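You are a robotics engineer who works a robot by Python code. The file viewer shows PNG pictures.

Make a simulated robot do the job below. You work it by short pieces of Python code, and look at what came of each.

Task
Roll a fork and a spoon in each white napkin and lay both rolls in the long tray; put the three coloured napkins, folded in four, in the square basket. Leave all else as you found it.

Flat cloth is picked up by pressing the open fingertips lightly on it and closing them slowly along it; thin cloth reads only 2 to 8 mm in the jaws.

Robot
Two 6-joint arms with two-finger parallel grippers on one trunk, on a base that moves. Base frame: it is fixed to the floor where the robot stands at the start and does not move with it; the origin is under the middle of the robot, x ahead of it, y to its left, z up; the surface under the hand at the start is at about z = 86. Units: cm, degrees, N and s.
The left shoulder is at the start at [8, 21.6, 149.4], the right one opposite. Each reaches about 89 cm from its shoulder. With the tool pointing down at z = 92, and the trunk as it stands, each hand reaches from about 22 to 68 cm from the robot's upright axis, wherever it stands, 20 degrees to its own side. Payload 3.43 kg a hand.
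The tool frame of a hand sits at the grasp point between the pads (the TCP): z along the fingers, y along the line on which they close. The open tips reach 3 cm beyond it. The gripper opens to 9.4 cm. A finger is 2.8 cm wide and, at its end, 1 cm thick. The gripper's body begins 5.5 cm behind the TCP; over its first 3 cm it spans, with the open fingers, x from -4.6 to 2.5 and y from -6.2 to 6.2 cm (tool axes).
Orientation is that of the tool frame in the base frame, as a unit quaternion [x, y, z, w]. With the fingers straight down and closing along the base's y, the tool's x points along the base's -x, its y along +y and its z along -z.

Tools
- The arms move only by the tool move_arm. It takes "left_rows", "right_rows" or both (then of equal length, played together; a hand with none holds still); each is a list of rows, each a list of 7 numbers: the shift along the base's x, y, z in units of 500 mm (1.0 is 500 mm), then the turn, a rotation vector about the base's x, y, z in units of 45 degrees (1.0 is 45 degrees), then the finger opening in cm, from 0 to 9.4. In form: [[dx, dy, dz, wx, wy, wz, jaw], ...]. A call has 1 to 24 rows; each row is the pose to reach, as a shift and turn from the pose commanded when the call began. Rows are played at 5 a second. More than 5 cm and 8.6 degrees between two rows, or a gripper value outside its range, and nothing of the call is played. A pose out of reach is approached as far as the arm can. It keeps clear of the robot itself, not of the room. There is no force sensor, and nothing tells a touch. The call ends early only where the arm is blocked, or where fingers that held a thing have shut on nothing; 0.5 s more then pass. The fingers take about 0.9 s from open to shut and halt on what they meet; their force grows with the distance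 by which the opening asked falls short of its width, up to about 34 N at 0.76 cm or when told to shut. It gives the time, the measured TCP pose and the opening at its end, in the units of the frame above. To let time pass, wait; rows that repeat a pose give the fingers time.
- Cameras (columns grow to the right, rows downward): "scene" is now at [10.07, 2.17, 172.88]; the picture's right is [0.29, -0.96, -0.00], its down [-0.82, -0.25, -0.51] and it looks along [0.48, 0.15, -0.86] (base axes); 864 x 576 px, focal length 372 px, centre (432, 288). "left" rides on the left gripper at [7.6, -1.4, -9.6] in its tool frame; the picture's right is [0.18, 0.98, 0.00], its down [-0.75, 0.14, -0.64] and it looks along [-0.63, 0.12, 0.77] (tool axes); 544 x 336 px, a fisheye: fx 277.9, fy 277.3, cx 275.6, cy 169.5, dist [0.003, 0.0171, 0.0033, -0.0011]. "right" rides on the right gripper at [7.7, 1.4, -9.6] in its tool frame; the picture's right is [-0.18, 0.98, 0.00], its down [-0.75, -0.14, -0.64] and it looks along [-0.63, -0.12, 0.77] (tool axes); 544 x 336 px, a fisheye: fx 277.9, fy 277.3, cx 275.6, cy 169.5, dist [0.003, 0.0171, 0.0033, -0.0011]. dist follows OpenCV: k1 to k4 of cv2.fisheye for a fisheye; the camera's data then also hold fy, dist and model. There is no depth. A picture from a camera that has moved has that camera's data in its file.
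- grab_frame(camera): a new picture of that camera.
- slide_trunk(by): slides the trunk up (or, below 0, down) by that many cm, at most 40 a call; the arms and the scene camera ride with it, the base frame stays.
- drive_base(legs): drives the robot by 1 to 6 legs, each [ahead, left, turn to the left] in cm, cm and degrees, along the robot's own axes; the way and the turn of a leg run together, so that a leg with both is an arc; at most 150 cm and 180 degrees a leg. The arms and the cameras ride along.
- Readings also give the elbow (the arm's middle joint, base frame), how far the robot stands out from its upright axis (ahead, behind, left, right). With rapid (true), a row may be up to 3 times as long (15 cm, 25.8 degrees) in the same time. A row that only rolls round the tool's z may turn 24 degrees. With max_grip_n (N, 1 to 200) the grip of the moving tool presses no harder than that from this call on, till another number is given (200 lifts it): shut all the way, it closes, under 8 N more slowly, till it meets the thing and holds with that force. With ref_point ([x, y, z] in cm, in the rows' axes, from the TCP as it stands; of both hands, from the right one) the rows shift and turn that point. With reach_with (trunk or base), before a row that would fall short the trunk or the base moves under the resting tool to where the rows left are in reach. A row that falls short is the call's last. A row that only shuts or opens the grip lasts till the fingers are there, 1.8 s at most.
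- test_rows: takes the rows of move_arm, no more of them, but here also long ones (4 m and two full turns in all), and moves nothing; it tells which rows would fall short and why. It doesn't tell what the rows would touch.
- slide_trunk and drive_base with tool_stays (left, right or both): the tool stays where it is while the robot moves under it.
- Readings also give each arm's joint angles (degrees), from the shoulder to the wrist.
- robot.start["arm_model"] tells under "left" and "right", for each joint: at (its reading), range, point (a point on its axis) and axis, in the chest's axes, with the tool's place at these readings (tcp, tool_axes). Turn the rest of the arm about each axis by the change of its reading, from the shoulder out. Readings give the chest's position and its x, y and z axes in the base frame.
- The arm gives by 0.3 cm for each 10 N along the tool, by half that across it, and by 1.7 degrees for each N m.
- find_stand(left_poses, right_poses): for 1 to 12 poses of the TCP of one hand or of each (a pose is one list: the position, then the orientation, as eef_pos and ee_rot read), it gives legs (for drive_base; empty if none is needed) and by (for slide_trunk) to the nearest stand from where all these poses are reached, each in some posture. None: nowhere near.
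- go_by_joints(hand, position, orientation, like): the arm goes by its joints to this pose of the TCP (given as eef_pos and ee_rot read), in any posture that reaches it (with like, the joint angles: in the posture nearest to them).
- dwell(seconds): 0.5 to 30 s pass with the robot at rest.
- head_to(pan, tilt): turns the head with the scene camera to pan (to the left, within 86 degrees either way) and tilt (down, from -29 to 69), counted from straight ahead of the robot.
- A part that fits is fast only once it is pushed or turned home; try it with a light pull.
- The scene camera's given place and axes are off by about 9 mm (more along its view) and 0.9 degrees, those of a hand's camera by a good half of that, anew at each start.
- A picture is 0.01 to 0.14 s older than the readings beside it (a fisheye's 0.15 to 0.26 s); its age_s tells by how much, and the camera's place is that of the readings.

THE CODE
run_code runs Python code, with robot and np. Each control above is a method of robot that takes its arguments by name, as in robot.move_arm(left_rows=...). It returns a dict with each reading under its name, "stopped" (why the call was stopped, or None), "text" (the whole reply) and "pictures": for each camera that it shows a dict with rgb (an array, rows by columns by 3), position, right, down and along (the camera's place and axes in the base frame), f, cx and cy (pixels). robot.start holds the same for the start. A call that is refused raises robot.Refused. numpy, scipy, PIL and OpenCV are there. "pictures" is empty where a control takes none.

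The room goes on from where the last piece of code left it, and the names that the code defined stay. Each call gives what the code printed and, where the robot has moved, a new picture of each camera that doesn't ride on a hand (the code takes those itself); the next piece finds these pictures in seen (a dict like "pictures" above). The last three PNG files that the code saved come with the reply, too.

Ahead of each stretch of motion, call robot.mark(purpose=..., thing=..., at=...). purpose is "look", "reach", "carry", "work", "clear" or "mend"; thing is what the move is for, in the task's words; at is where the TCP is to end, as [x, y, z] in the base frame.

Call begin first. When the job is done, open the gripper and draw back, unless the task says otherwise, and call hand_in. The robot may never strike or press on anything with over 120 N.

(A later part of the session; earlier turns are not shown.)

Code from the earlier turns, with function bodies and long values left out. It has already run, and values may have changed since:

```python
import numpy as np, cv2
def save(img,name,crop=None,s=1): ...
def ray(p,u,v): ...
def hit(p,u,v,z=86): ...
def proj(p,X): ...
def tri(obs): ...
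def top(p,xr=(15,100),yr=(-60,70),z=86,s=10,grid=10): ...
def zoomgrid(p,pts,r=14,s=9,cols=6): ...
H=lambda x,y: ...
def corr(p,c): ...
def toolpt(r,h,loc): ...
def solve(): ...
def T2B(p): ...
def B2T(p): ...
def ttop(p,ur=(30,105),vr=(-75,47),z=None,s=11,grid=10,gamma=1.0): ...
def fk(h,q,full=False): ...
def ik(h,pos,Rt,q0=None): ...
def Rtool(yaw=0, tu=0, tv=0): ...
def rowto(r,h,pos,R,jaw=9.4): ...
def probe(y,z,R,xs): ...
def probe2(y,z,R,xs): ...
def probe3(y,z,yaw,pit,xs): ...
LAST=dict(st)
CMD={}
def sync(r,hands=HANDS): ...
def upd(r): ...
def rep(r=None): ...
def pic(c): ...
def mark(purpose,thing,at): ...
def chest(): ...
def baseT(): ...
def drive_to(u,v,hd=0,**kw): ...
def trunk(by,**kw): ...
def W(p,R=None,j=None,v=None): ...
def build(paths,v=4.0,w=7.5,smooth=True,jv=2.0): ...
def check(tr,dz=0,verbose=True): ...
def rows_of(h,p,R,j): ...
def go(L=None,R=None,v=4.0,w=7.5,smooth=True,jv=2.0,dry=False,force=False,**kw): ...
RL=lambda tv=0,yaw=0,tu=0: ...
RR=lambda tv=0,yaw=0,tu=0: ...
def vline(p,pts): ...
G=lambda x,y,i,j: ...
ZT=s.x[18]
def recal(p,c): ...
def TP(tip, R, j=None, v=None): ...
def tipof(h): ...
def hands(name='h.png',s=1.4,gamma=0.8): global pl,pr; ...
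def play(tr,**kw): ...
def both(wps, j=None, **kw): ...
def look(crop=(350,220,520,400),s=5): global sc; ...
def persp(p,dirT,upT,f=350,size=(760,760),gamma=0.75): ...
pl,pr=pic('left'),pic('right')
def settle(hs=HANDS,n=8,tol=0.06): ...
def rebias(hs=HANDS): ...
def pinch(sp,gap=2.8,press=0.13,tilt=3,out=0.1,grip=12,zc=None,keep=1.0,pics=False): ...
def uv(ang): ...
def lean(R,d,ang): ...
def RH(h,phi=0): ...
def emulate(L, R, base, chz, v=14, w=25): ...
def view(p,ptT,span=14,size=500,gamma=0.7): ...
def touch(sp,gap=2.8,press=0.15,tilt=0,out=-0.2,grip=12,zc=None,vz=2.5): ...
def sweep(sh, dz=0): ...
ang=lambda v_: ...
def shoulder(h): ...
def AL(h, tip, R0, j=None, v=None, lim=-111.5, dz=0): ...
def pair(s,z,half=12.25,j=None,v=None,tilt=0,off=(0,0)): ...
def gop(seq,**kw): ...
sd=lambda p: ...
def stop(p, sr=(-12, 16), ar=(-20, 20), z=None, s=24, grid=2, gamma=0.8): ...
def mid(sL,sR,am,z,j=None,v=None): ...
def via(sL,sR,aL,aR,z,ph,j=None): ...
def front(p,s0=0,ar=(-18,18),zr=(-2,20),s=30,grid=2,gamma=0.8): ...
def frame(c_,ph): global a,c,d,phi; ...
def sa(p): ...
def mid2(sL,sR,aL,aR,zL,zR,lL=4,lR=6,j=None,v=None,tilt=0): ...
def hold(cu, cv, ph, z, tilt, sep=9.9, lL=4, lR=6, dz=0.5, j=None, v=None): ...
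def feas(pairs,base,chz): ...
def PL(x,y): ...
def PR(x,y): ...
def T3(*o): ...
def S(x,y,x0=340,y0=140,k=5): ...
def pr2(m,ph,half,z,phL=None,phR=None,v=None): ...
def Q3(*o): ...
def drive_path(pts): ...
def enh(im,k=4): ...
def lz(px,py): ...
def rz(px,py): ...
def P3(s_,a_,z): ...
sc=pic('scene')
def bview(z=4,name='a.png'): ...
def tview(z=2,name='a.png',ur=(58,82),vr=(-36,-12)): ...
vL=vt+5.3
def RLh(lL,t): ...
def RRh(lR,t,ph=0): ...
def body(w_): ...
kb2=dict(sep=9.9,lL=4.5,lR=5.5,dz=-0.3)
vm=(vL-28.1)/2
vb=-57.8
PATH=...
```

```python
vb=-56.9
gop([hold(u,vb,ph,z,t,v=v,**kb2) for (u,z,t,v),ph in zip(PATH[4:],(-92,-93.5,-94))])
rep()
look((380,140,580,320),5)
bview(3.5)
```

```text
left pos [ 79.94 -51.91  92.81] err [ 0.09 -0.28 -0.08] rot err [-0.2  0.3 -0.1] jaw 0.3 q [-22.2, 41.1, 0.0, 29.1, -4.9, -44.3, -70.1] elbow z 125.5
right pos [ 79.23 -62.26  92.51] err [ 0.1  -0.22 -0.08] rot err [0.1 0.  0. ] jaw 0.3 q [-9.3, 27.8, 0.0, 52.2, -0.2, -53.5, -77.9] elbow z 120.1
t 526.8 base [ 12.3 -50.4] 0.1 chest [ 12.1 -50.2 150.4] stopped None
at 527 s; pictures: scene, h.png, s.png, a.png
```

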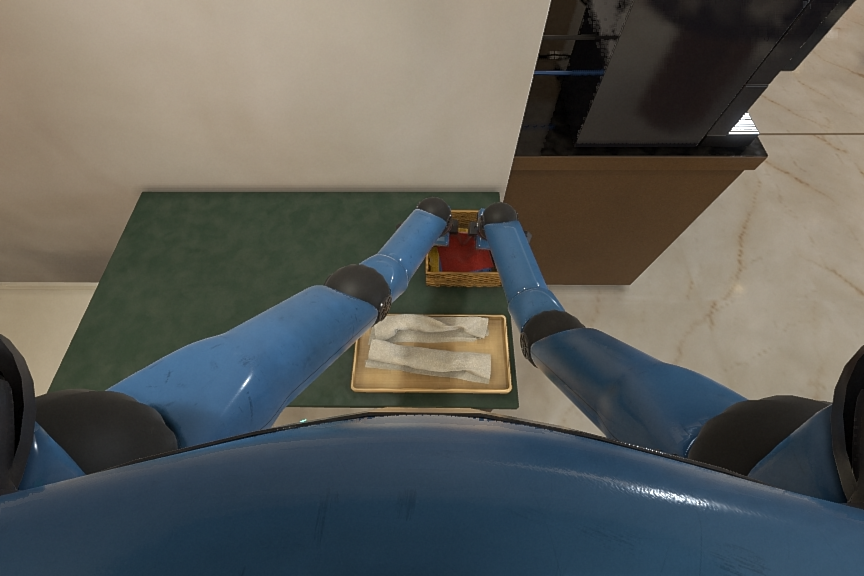

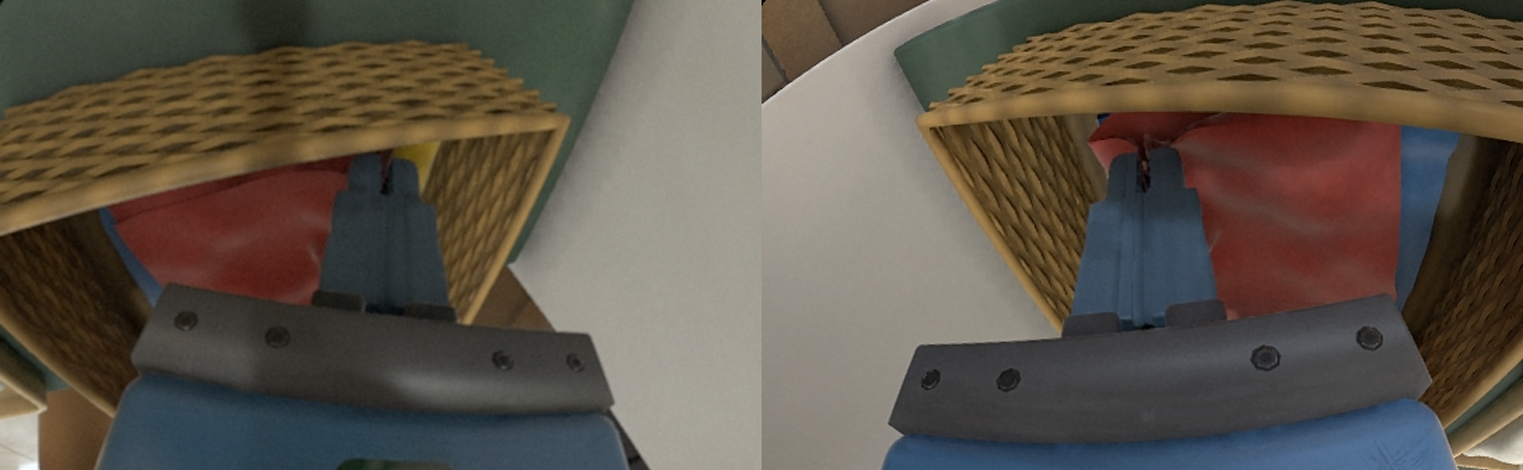

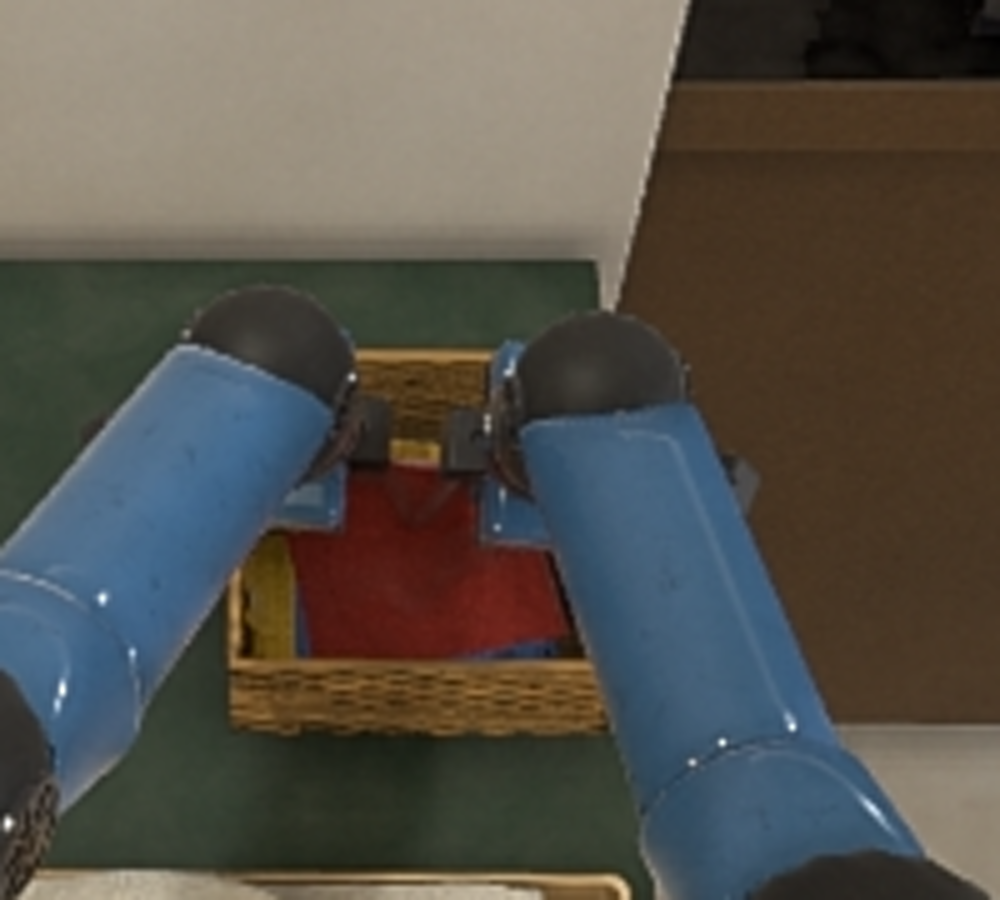

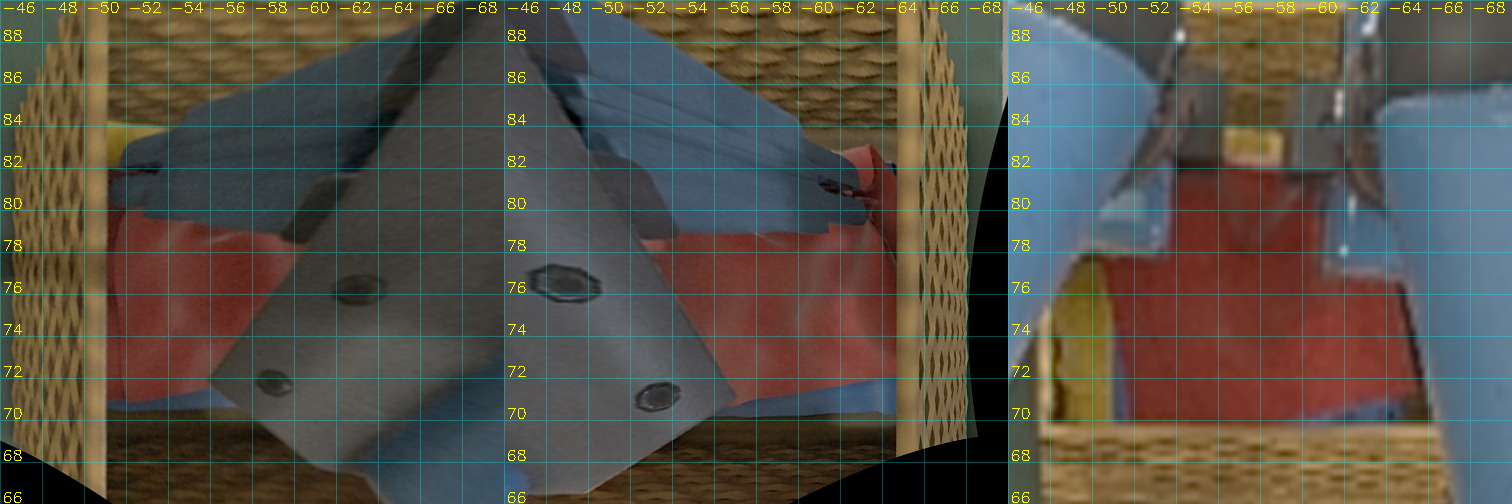

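```python
mark('clear','red napkin',[77,vb,ZT+19])
k=dict(kb2)
seq=[hold(81.5,vb,-94,4.3,-27,j=1.8,v=0.35,**k),hold(82.4,vb,-93.5,5.1,-30,j=1.8,v=0.7,**k),hold(82.3,vb,-93,7.6,-30,j=1.8,v=1.5,**k)]
k2=dict(k,sep=12);k3=dict(k,sep=16)
seq+=[hold(80,vb-0.4,-91,12,-23,j=2.8,v=3,**k2),hold(77,vb-0.8,-90,16.5,-17,j=3.5,v=3,**k3)]
print(feas(seq,baseT()[:2],150.4))
gop(seq,max_grip_n=200)
rep()
look((380,140,580,320),5)
bview(3.5)
```

```text
[(np.float64(0.0), 27, -86, 35), (np.float64(0.0), 51, -89, 33)]
left pos [ 76.17 -49.7  105.25] err [ 0.04 -0.24 -0.01] rot err [ 0.4  0.1 -0.1] jaw 3.51 q [-21.2, 31.4, 0.0, 71.5, -2.2, -85.6, -69.7] elbow z 121.4
right pos [ 76.2 -66.2 104.9] err [ 0.07 -0.21 -0.06] rot err [ 0.5 -0.1 -0.3] jaw 3.48 q [-4.1, 25.1, 0.0, 81.0, 4.7, -88.7, -85.9] elbow z 119.2
t 529.2 base [ 12.3 -50.4] 0.1 chest [ 12.1 -50.2 150.4] stopped None
at 529 s; pictures: scene, h.png, s.png, a.png
```

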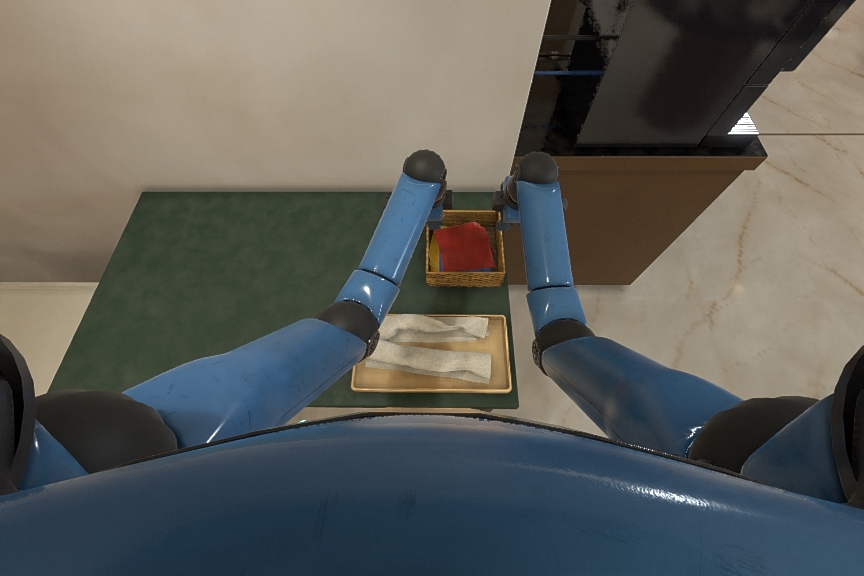

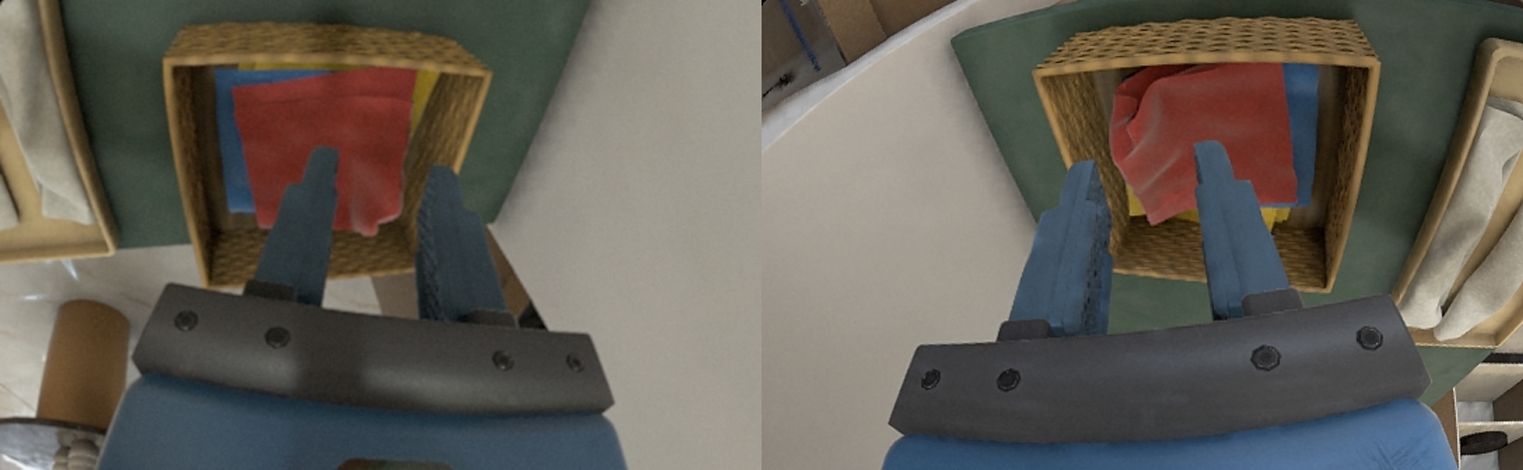

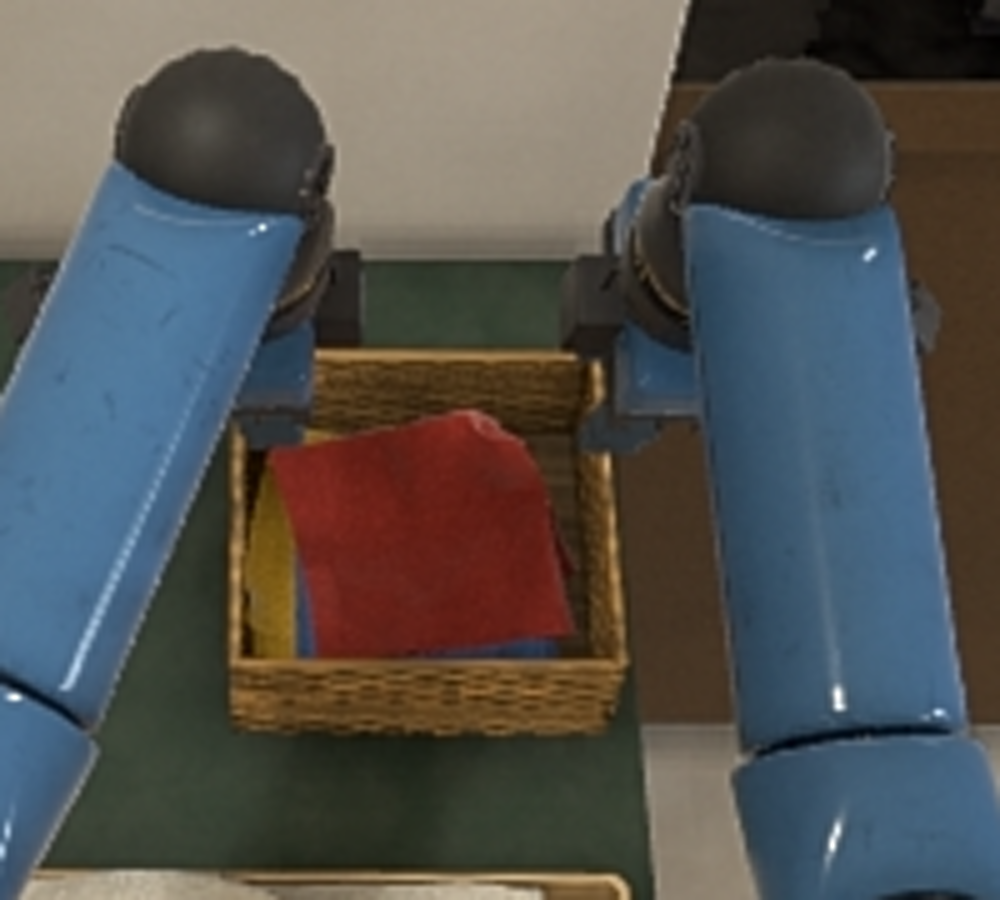

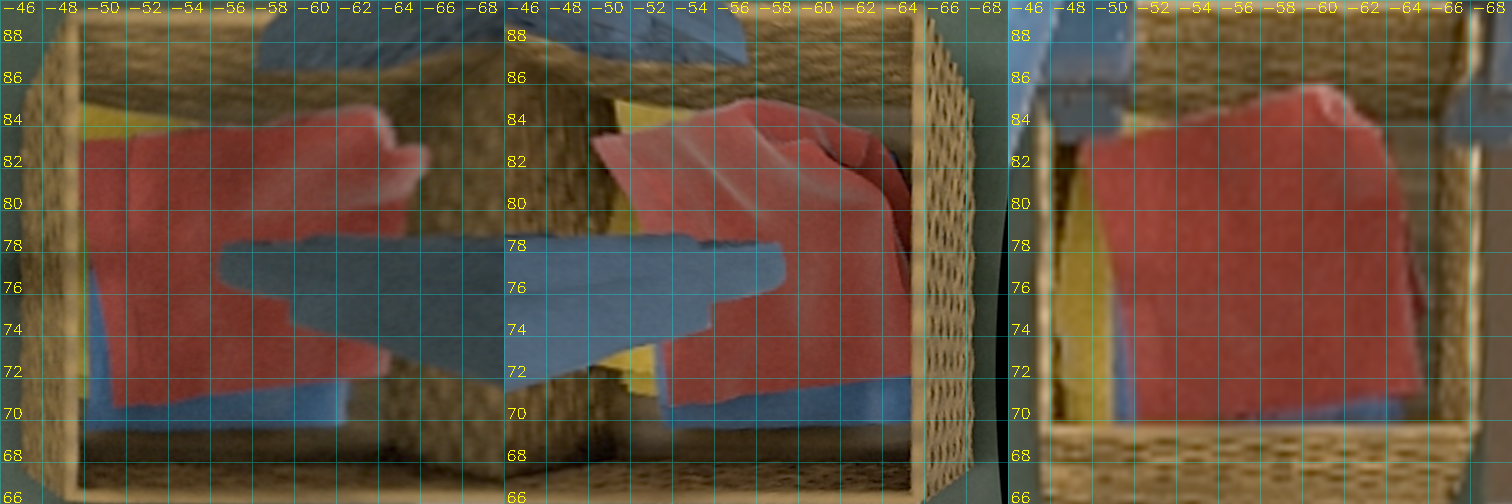

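```python
A=pl['rgb'][30:200,130:340];B=pr['rgb'][30:200,220:430]
save(255*(np.hstack([A,B])/255.)**0.65,'z.png',s=3.7)
ims=[np.hstack([ttop(p,(78,88),(-68,-54),z=ZT+z,s=34,grid=2,gamma=0.65) for p in (pl,pr,sc)]) for z in (4.5,5.5,6.5)]
save(np.vstack(ims),'a.png')
```

```text
at 529 s; pictures: z.png, a.png
```

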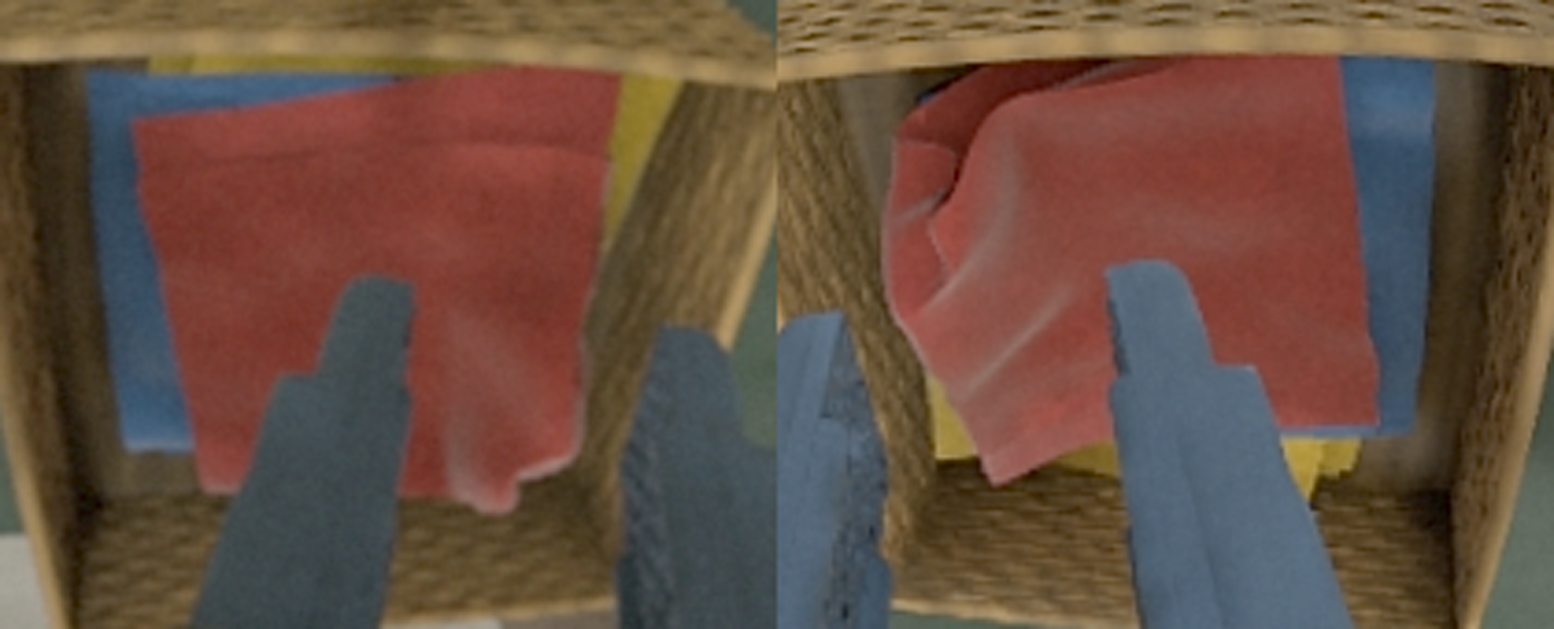

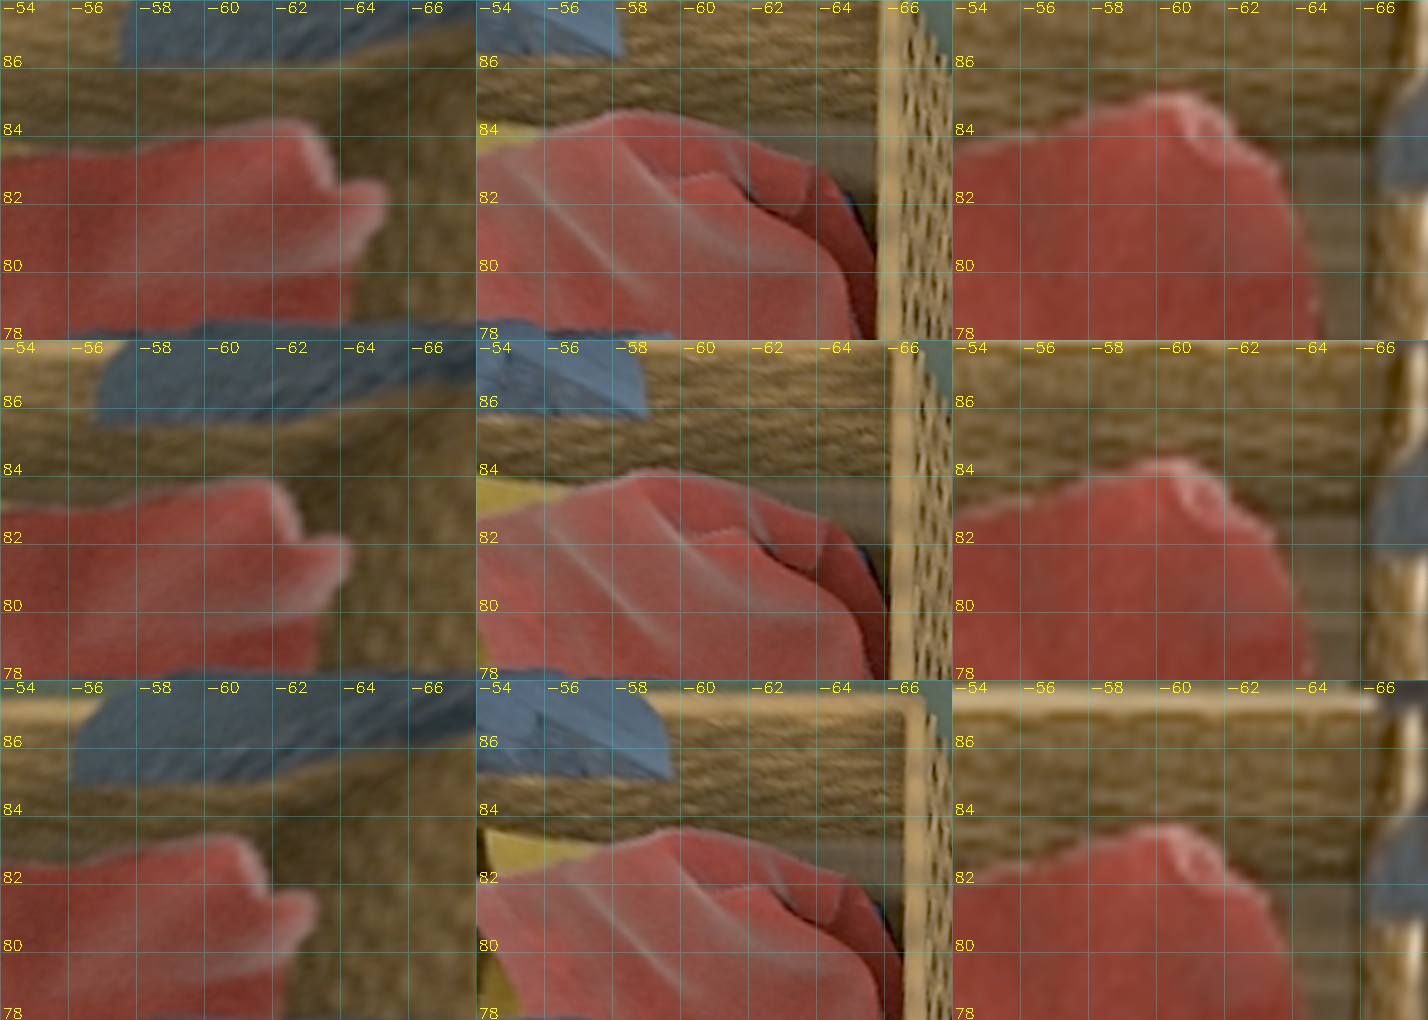

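```python
mark('work','red napkin',[81.3,-61.5,ZT+5.5])
RP=RRh(4,-19)
Rs=[TP([80.5,-62.6,ZT+11],RP,0,3),TP([81.9,-61.6,ZT+7.2],RP,0,2),TP([82.1,-61.5,ZT+3.6],RP,0,1.0),TP([82.1,-61.5,ZT+2.6],RP,0,0.5)]
print(feas([(W(*CMD['left'][:2]),w_) for w_ in Rs],baseT()[:2],150.4))
go(None,Rs)
rep()
look((380,140,580,320),5)
```

```text
[(np.float64(0.0), 72, -86, 35), (np.float64(0.0), 26, -74, 35)]
left pos [ 76.19 -49.7  105.26] err [ 0.06 -0.23 -0.  ] rot err [ 0.4  0.1 -0.1] jaw 3.51 q [-21.2, 31.4, 0.0, 71.4, -2.2, -85.6, -69.7] elbow z 121.4
right pos [ 81.19 -61.96  91.3 ] err [ 0.07 -0.25 -0.03] rot err [ 0.1  0.  -0.2] jaw 0.0 q [-8.8, 42.5, 0.0, 25.2, 1.6, -48.2, -82.5] elbow z 126.2
t 531.9 base [ 12.3 -50.4] 0.1 chest [ 12.1 -50.2 150.4] stopped None
at 532 s; pictures: scene, h.png, s.png
```

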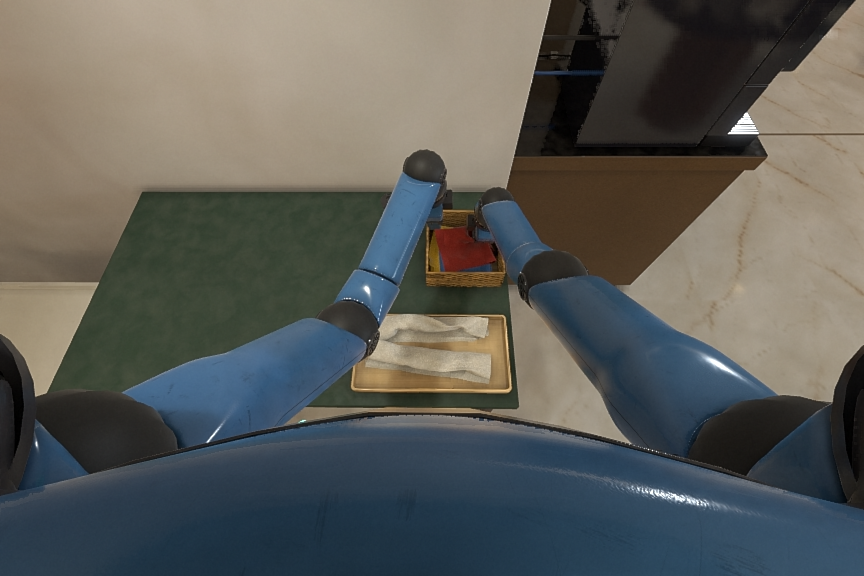

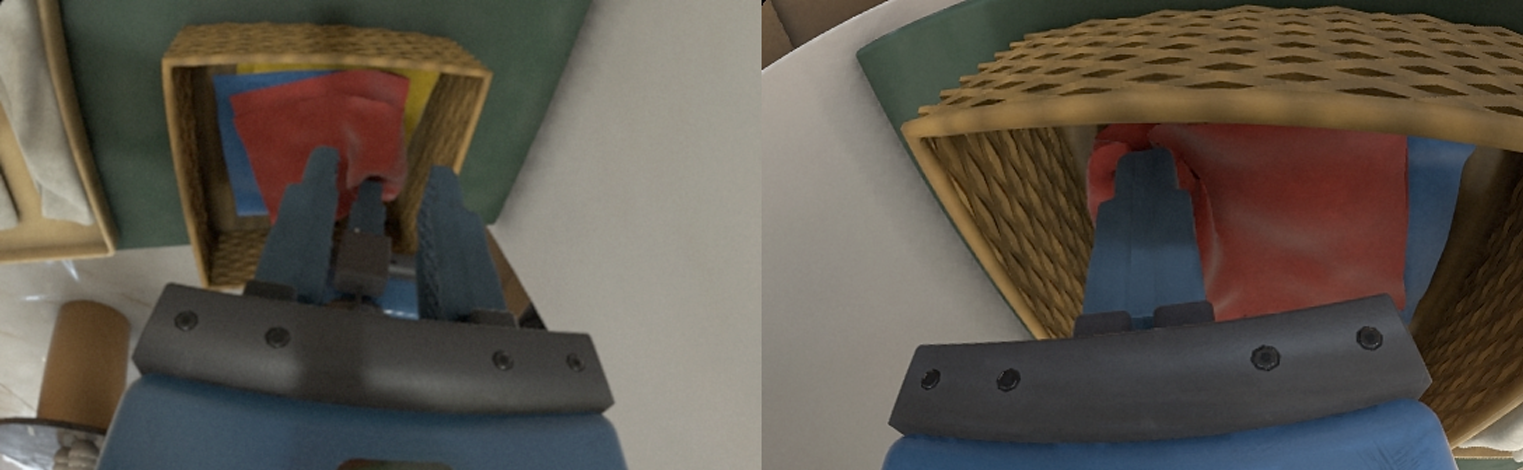

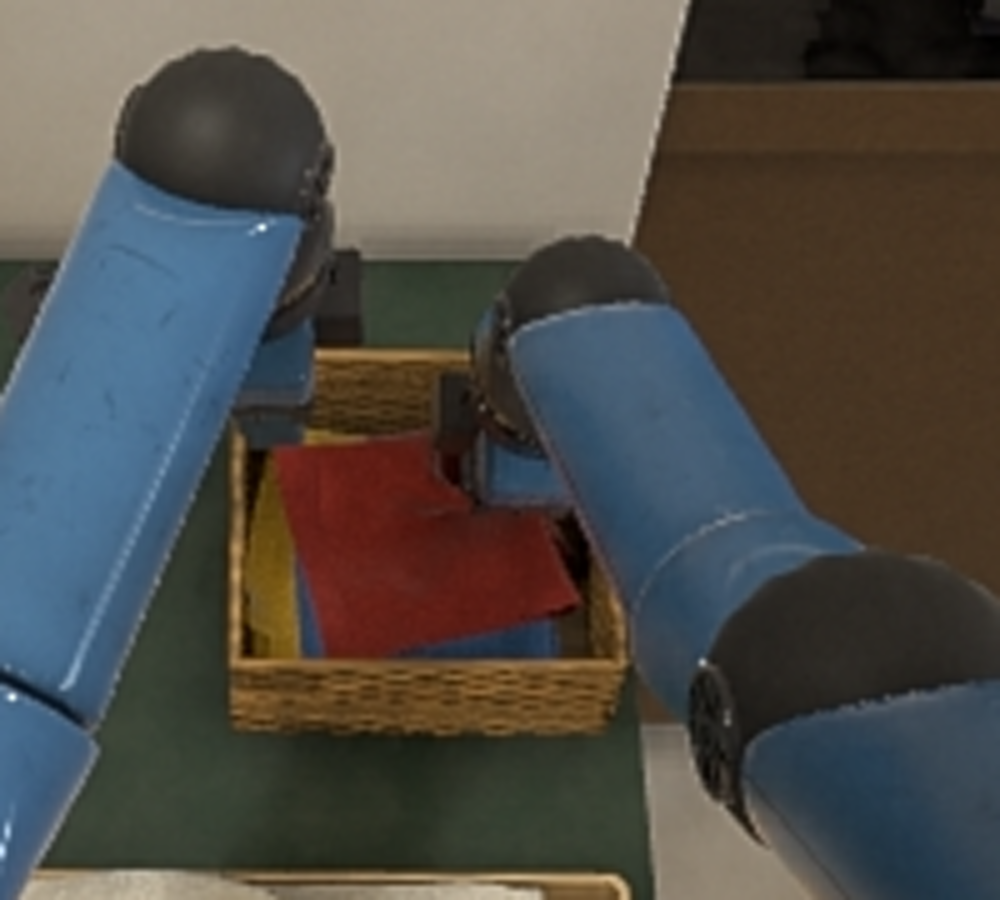

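```python
mark('clear','red napkin',[76,-66,ZT+19])
go(None,[TP([81.9,-61.5,ZT+4.5],RP,0,1.0),TP([81.2,-61.8,ZT+9],RP,0,2.5),TP([77,-65.5,ZT+16.5],RRh(5,-17),4.5,3)])
rep()
look((380,140,580,320),5)
bview(3.5)
```

```text
left pos [ 76.17 -49.71 105.27] err [ 0.05 -0.25  0.01] rot err [ 0.4  0.1 -0.1] jaw 3.51 q [-21.2, 31.4, 0.0, 71.4, -2.2, -85.6, -69.7] elbow z 121.4
right pos [ 76.12 -66.   105.21] err [-0.01 -0.24 -0.05] rot err [ 0.2 -0.   0. ] jaw 4.47 q [-4.6, 25.2, 0.0, 81.4, 3.9, -89.3, -85.7] elbow z 119.2
t 533.9 base [ 12.3 -50.4] 0.1 chest [ 12.  -50.2 150.4] stopped None
at 534 s; pictures: scene, h.png, s.png, a.png
```

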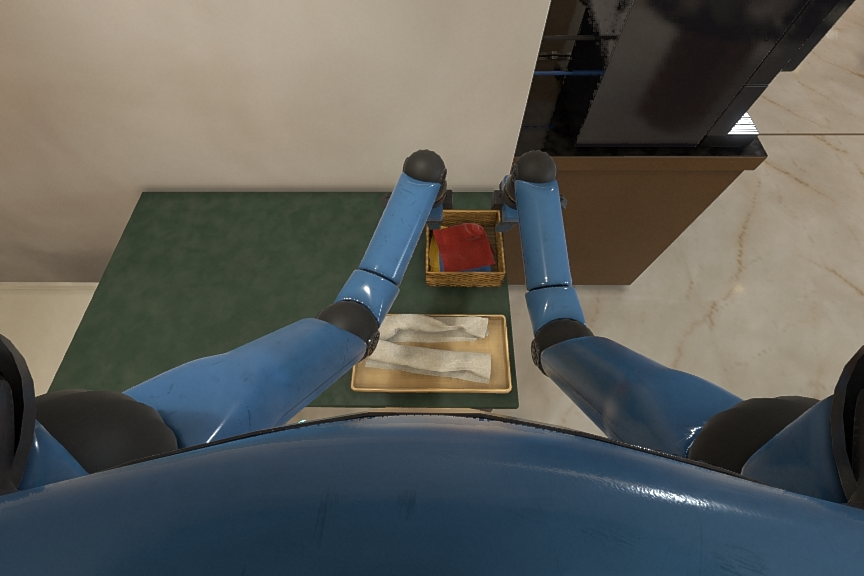

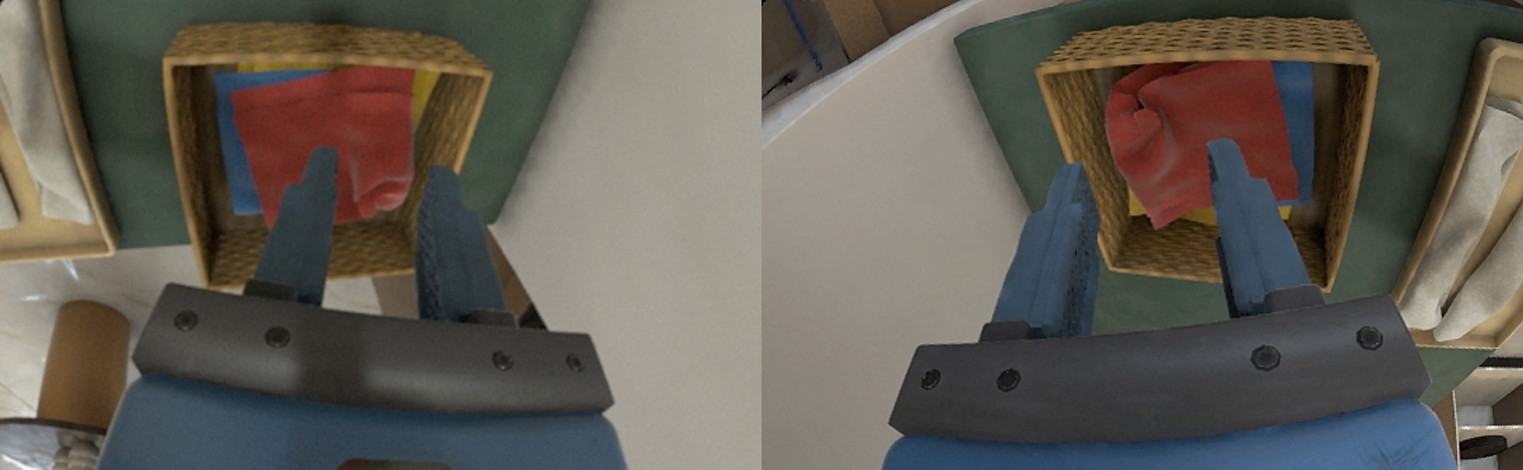

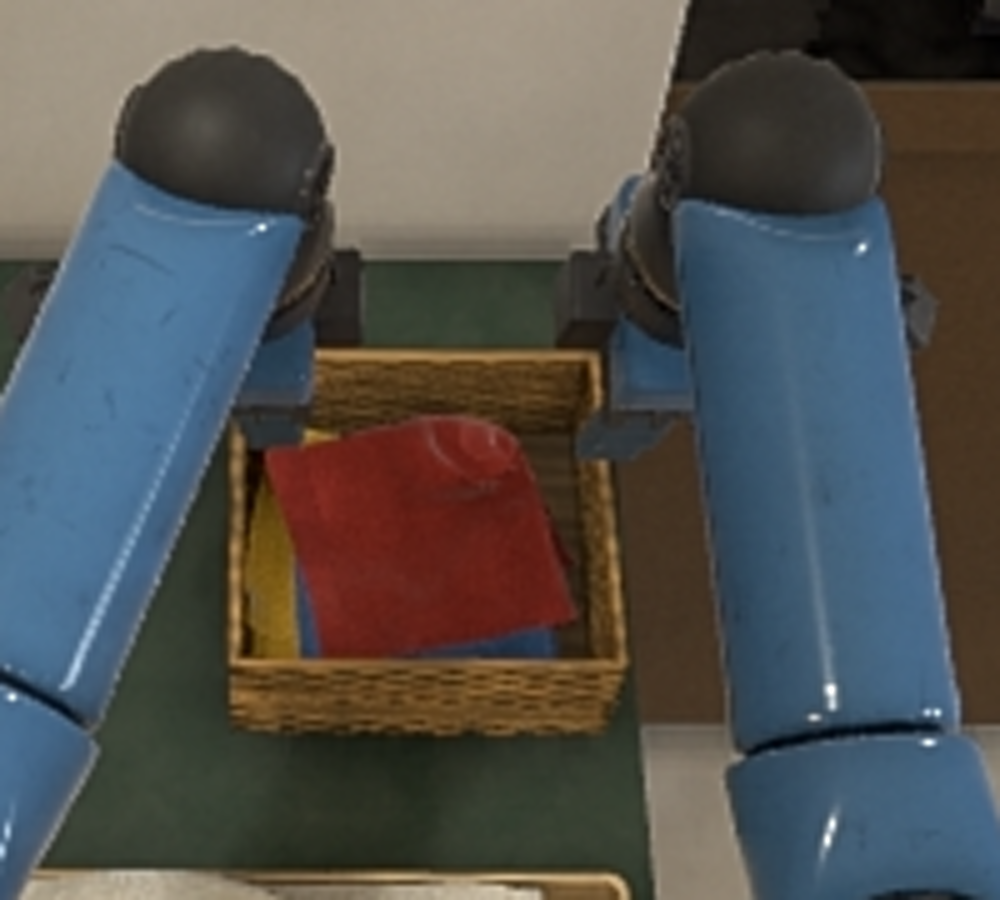

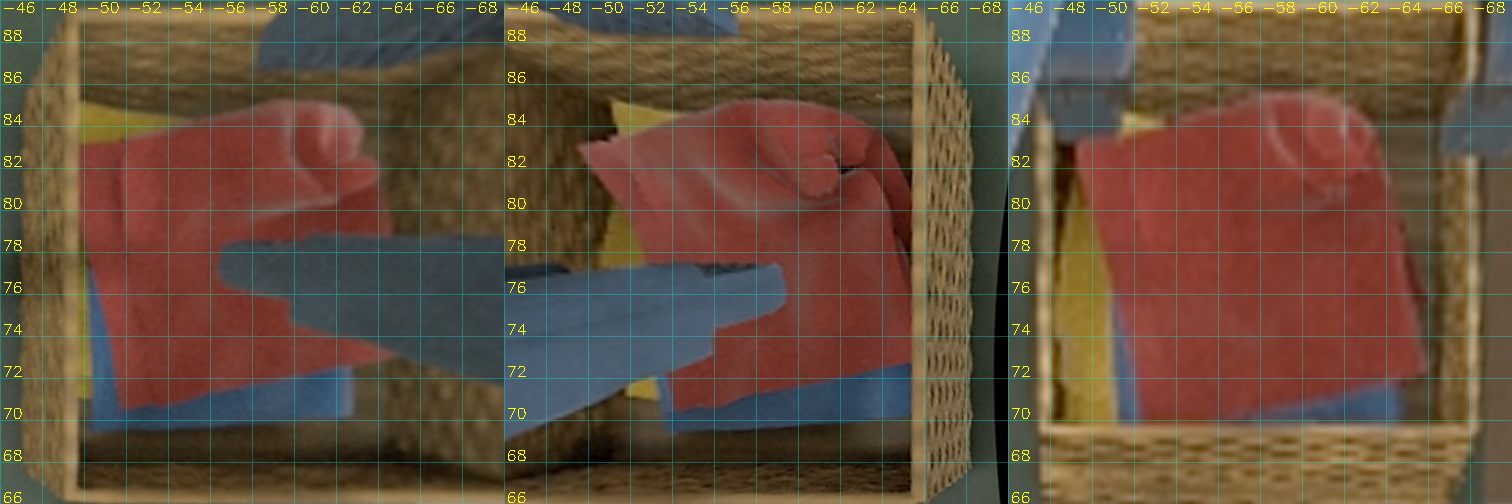

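```python
mark('clear','red napkin',[56,-34,ZT+27])
Ls=[TP([68,-42,ZT+21],RLh(3,-19),7,4),TP([57,-33,ZT+24],RLh(2,-22),9.4,4)]
Rs=[TP([68,-70,ZT+21],RRh(3,-19),7.5,4),TP([57,-75,ZT+24],RRh(2,-22),9.4,4)]
print(feas(list(zip(Ls,Rs)),baseT()[:2],150.4))
go(Ls,Rs)
rep()
look((320,180,560,420),4)
save(ttop(sc,(34,92),(-72,-24),z=ZT+3,s=17,grid=10,gamma=0.85),'a.png')
```

```text
[(np.float64(0.0), 105, -108, 28), (np.float64(0.0), 109, -109, 28)]
left pos [ 55.88 -33.12 112.65] err [ 0.   -0.22 -0.03] rot err [0.1 0.1 0.1] jaw 9.39 q [-7.5, -3.1, 0.0, 133.3, -1.0, -108.2, -83.3] elbow z 114.0
right pos [ 55.91 -75.37 112.63] err [ 0.03 -0.27 -0.05] rot err [0.4 0.  0.1] jaw 9.36 q [8.8, -2.9, 0.0, 133.0, 6.0, -108.6, -96.2] elbow z 114.0
t 535.8 base [ 12.3 -50.4] 0.1 chest [ 12.1 -50.2 150.4] stopped None
at 536 s; pictures: scene, h.png, s.png, a.png
```

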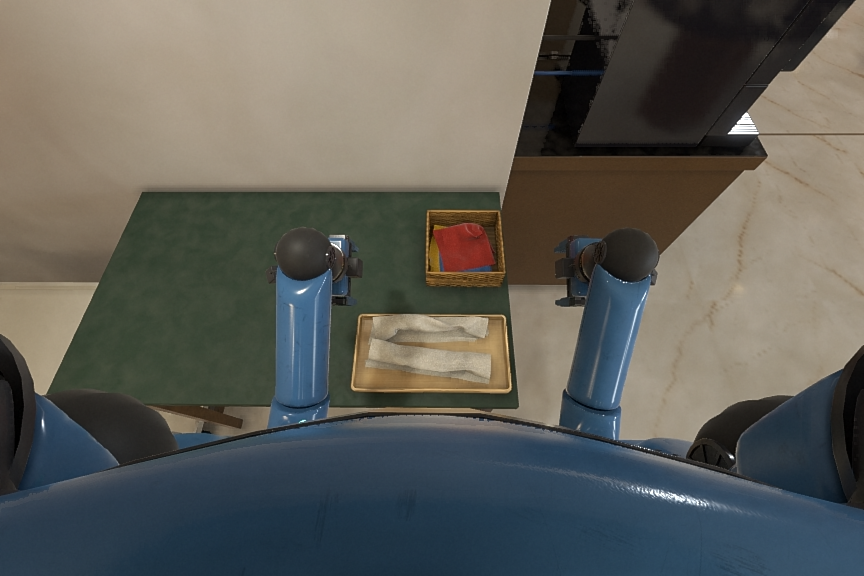

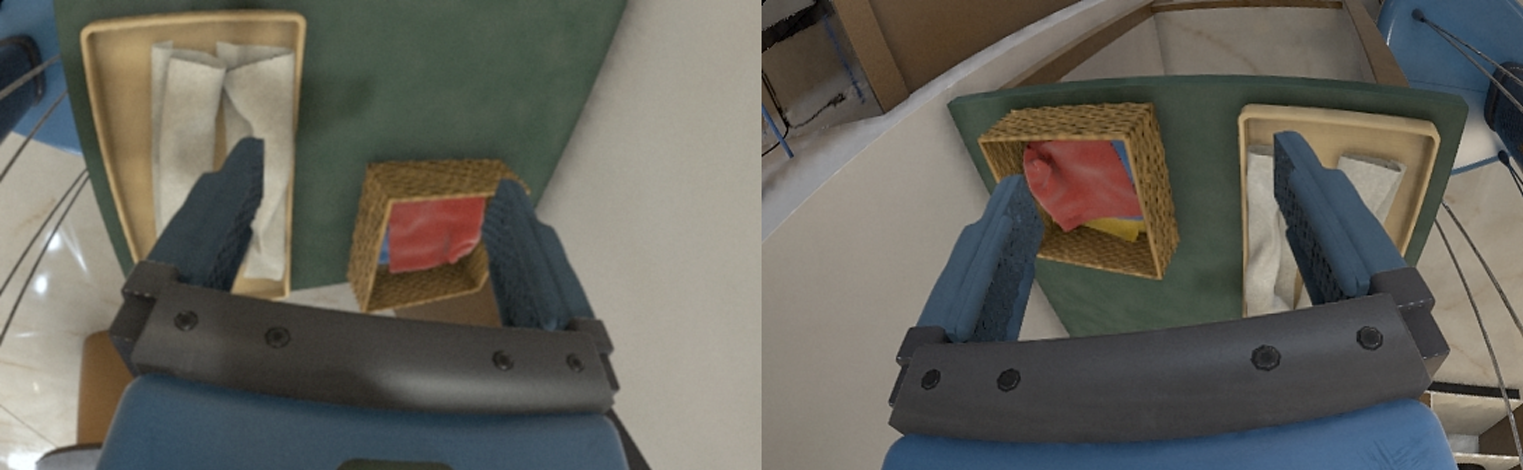

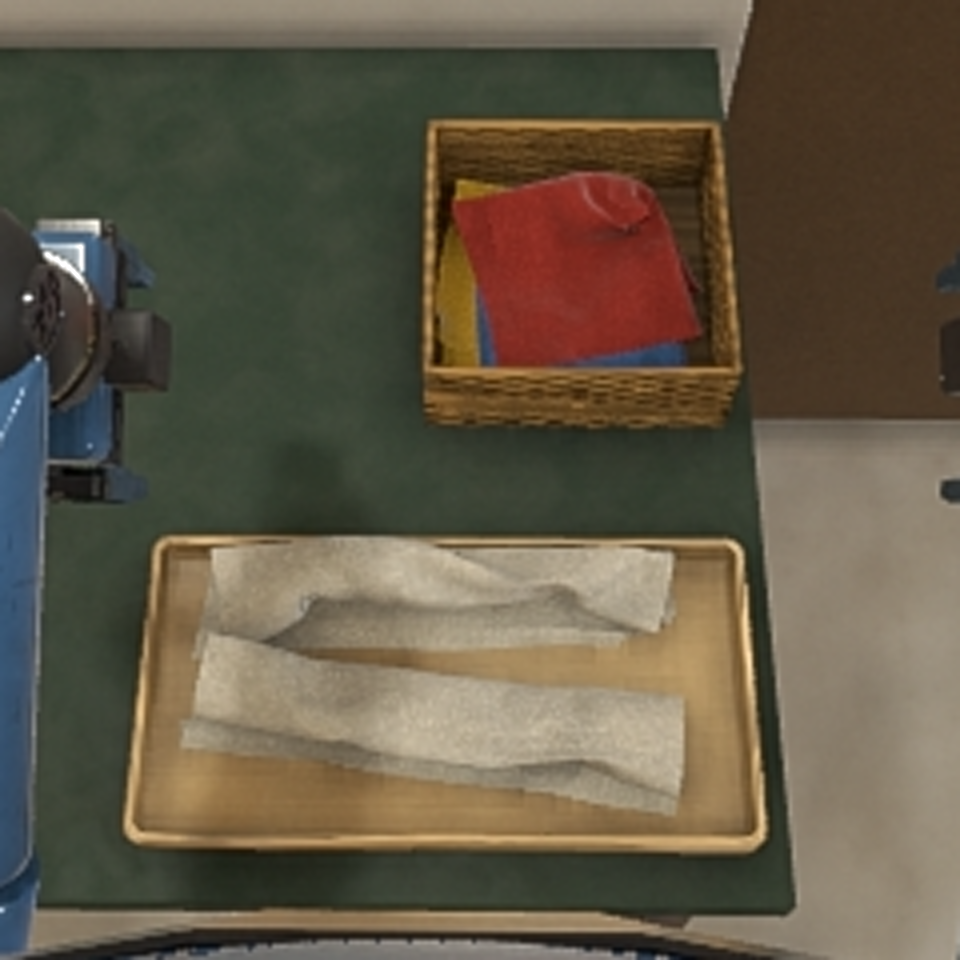

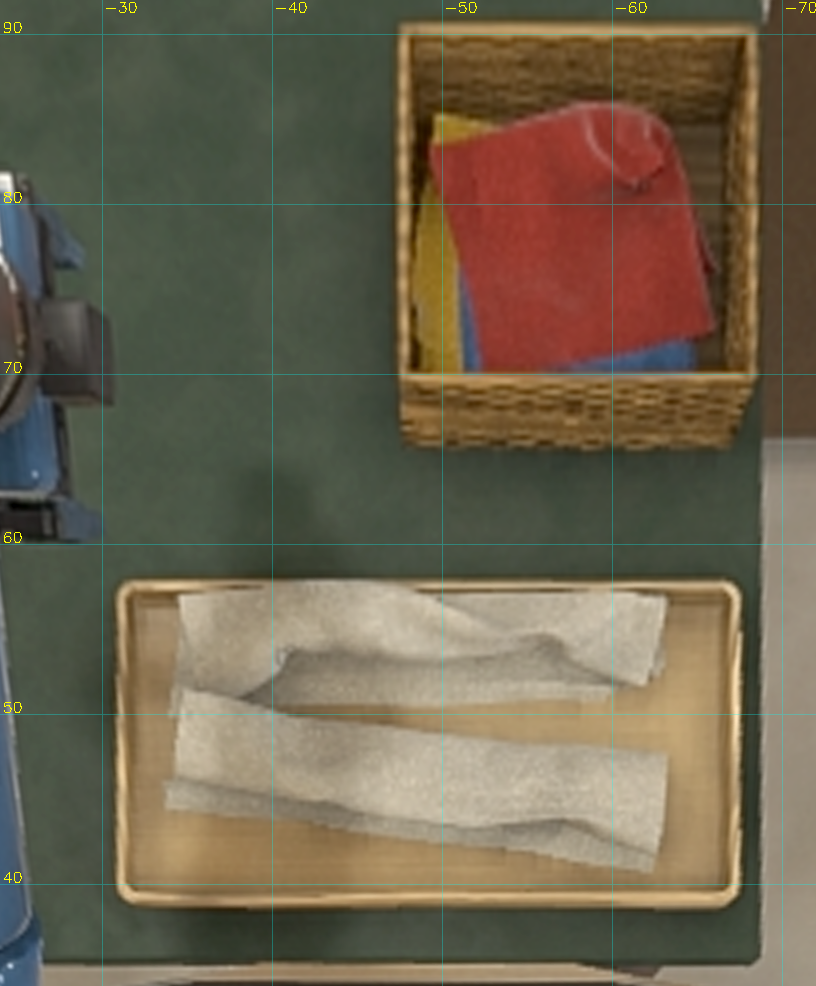

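Request:
hand_in()

```text
Handed in.
```

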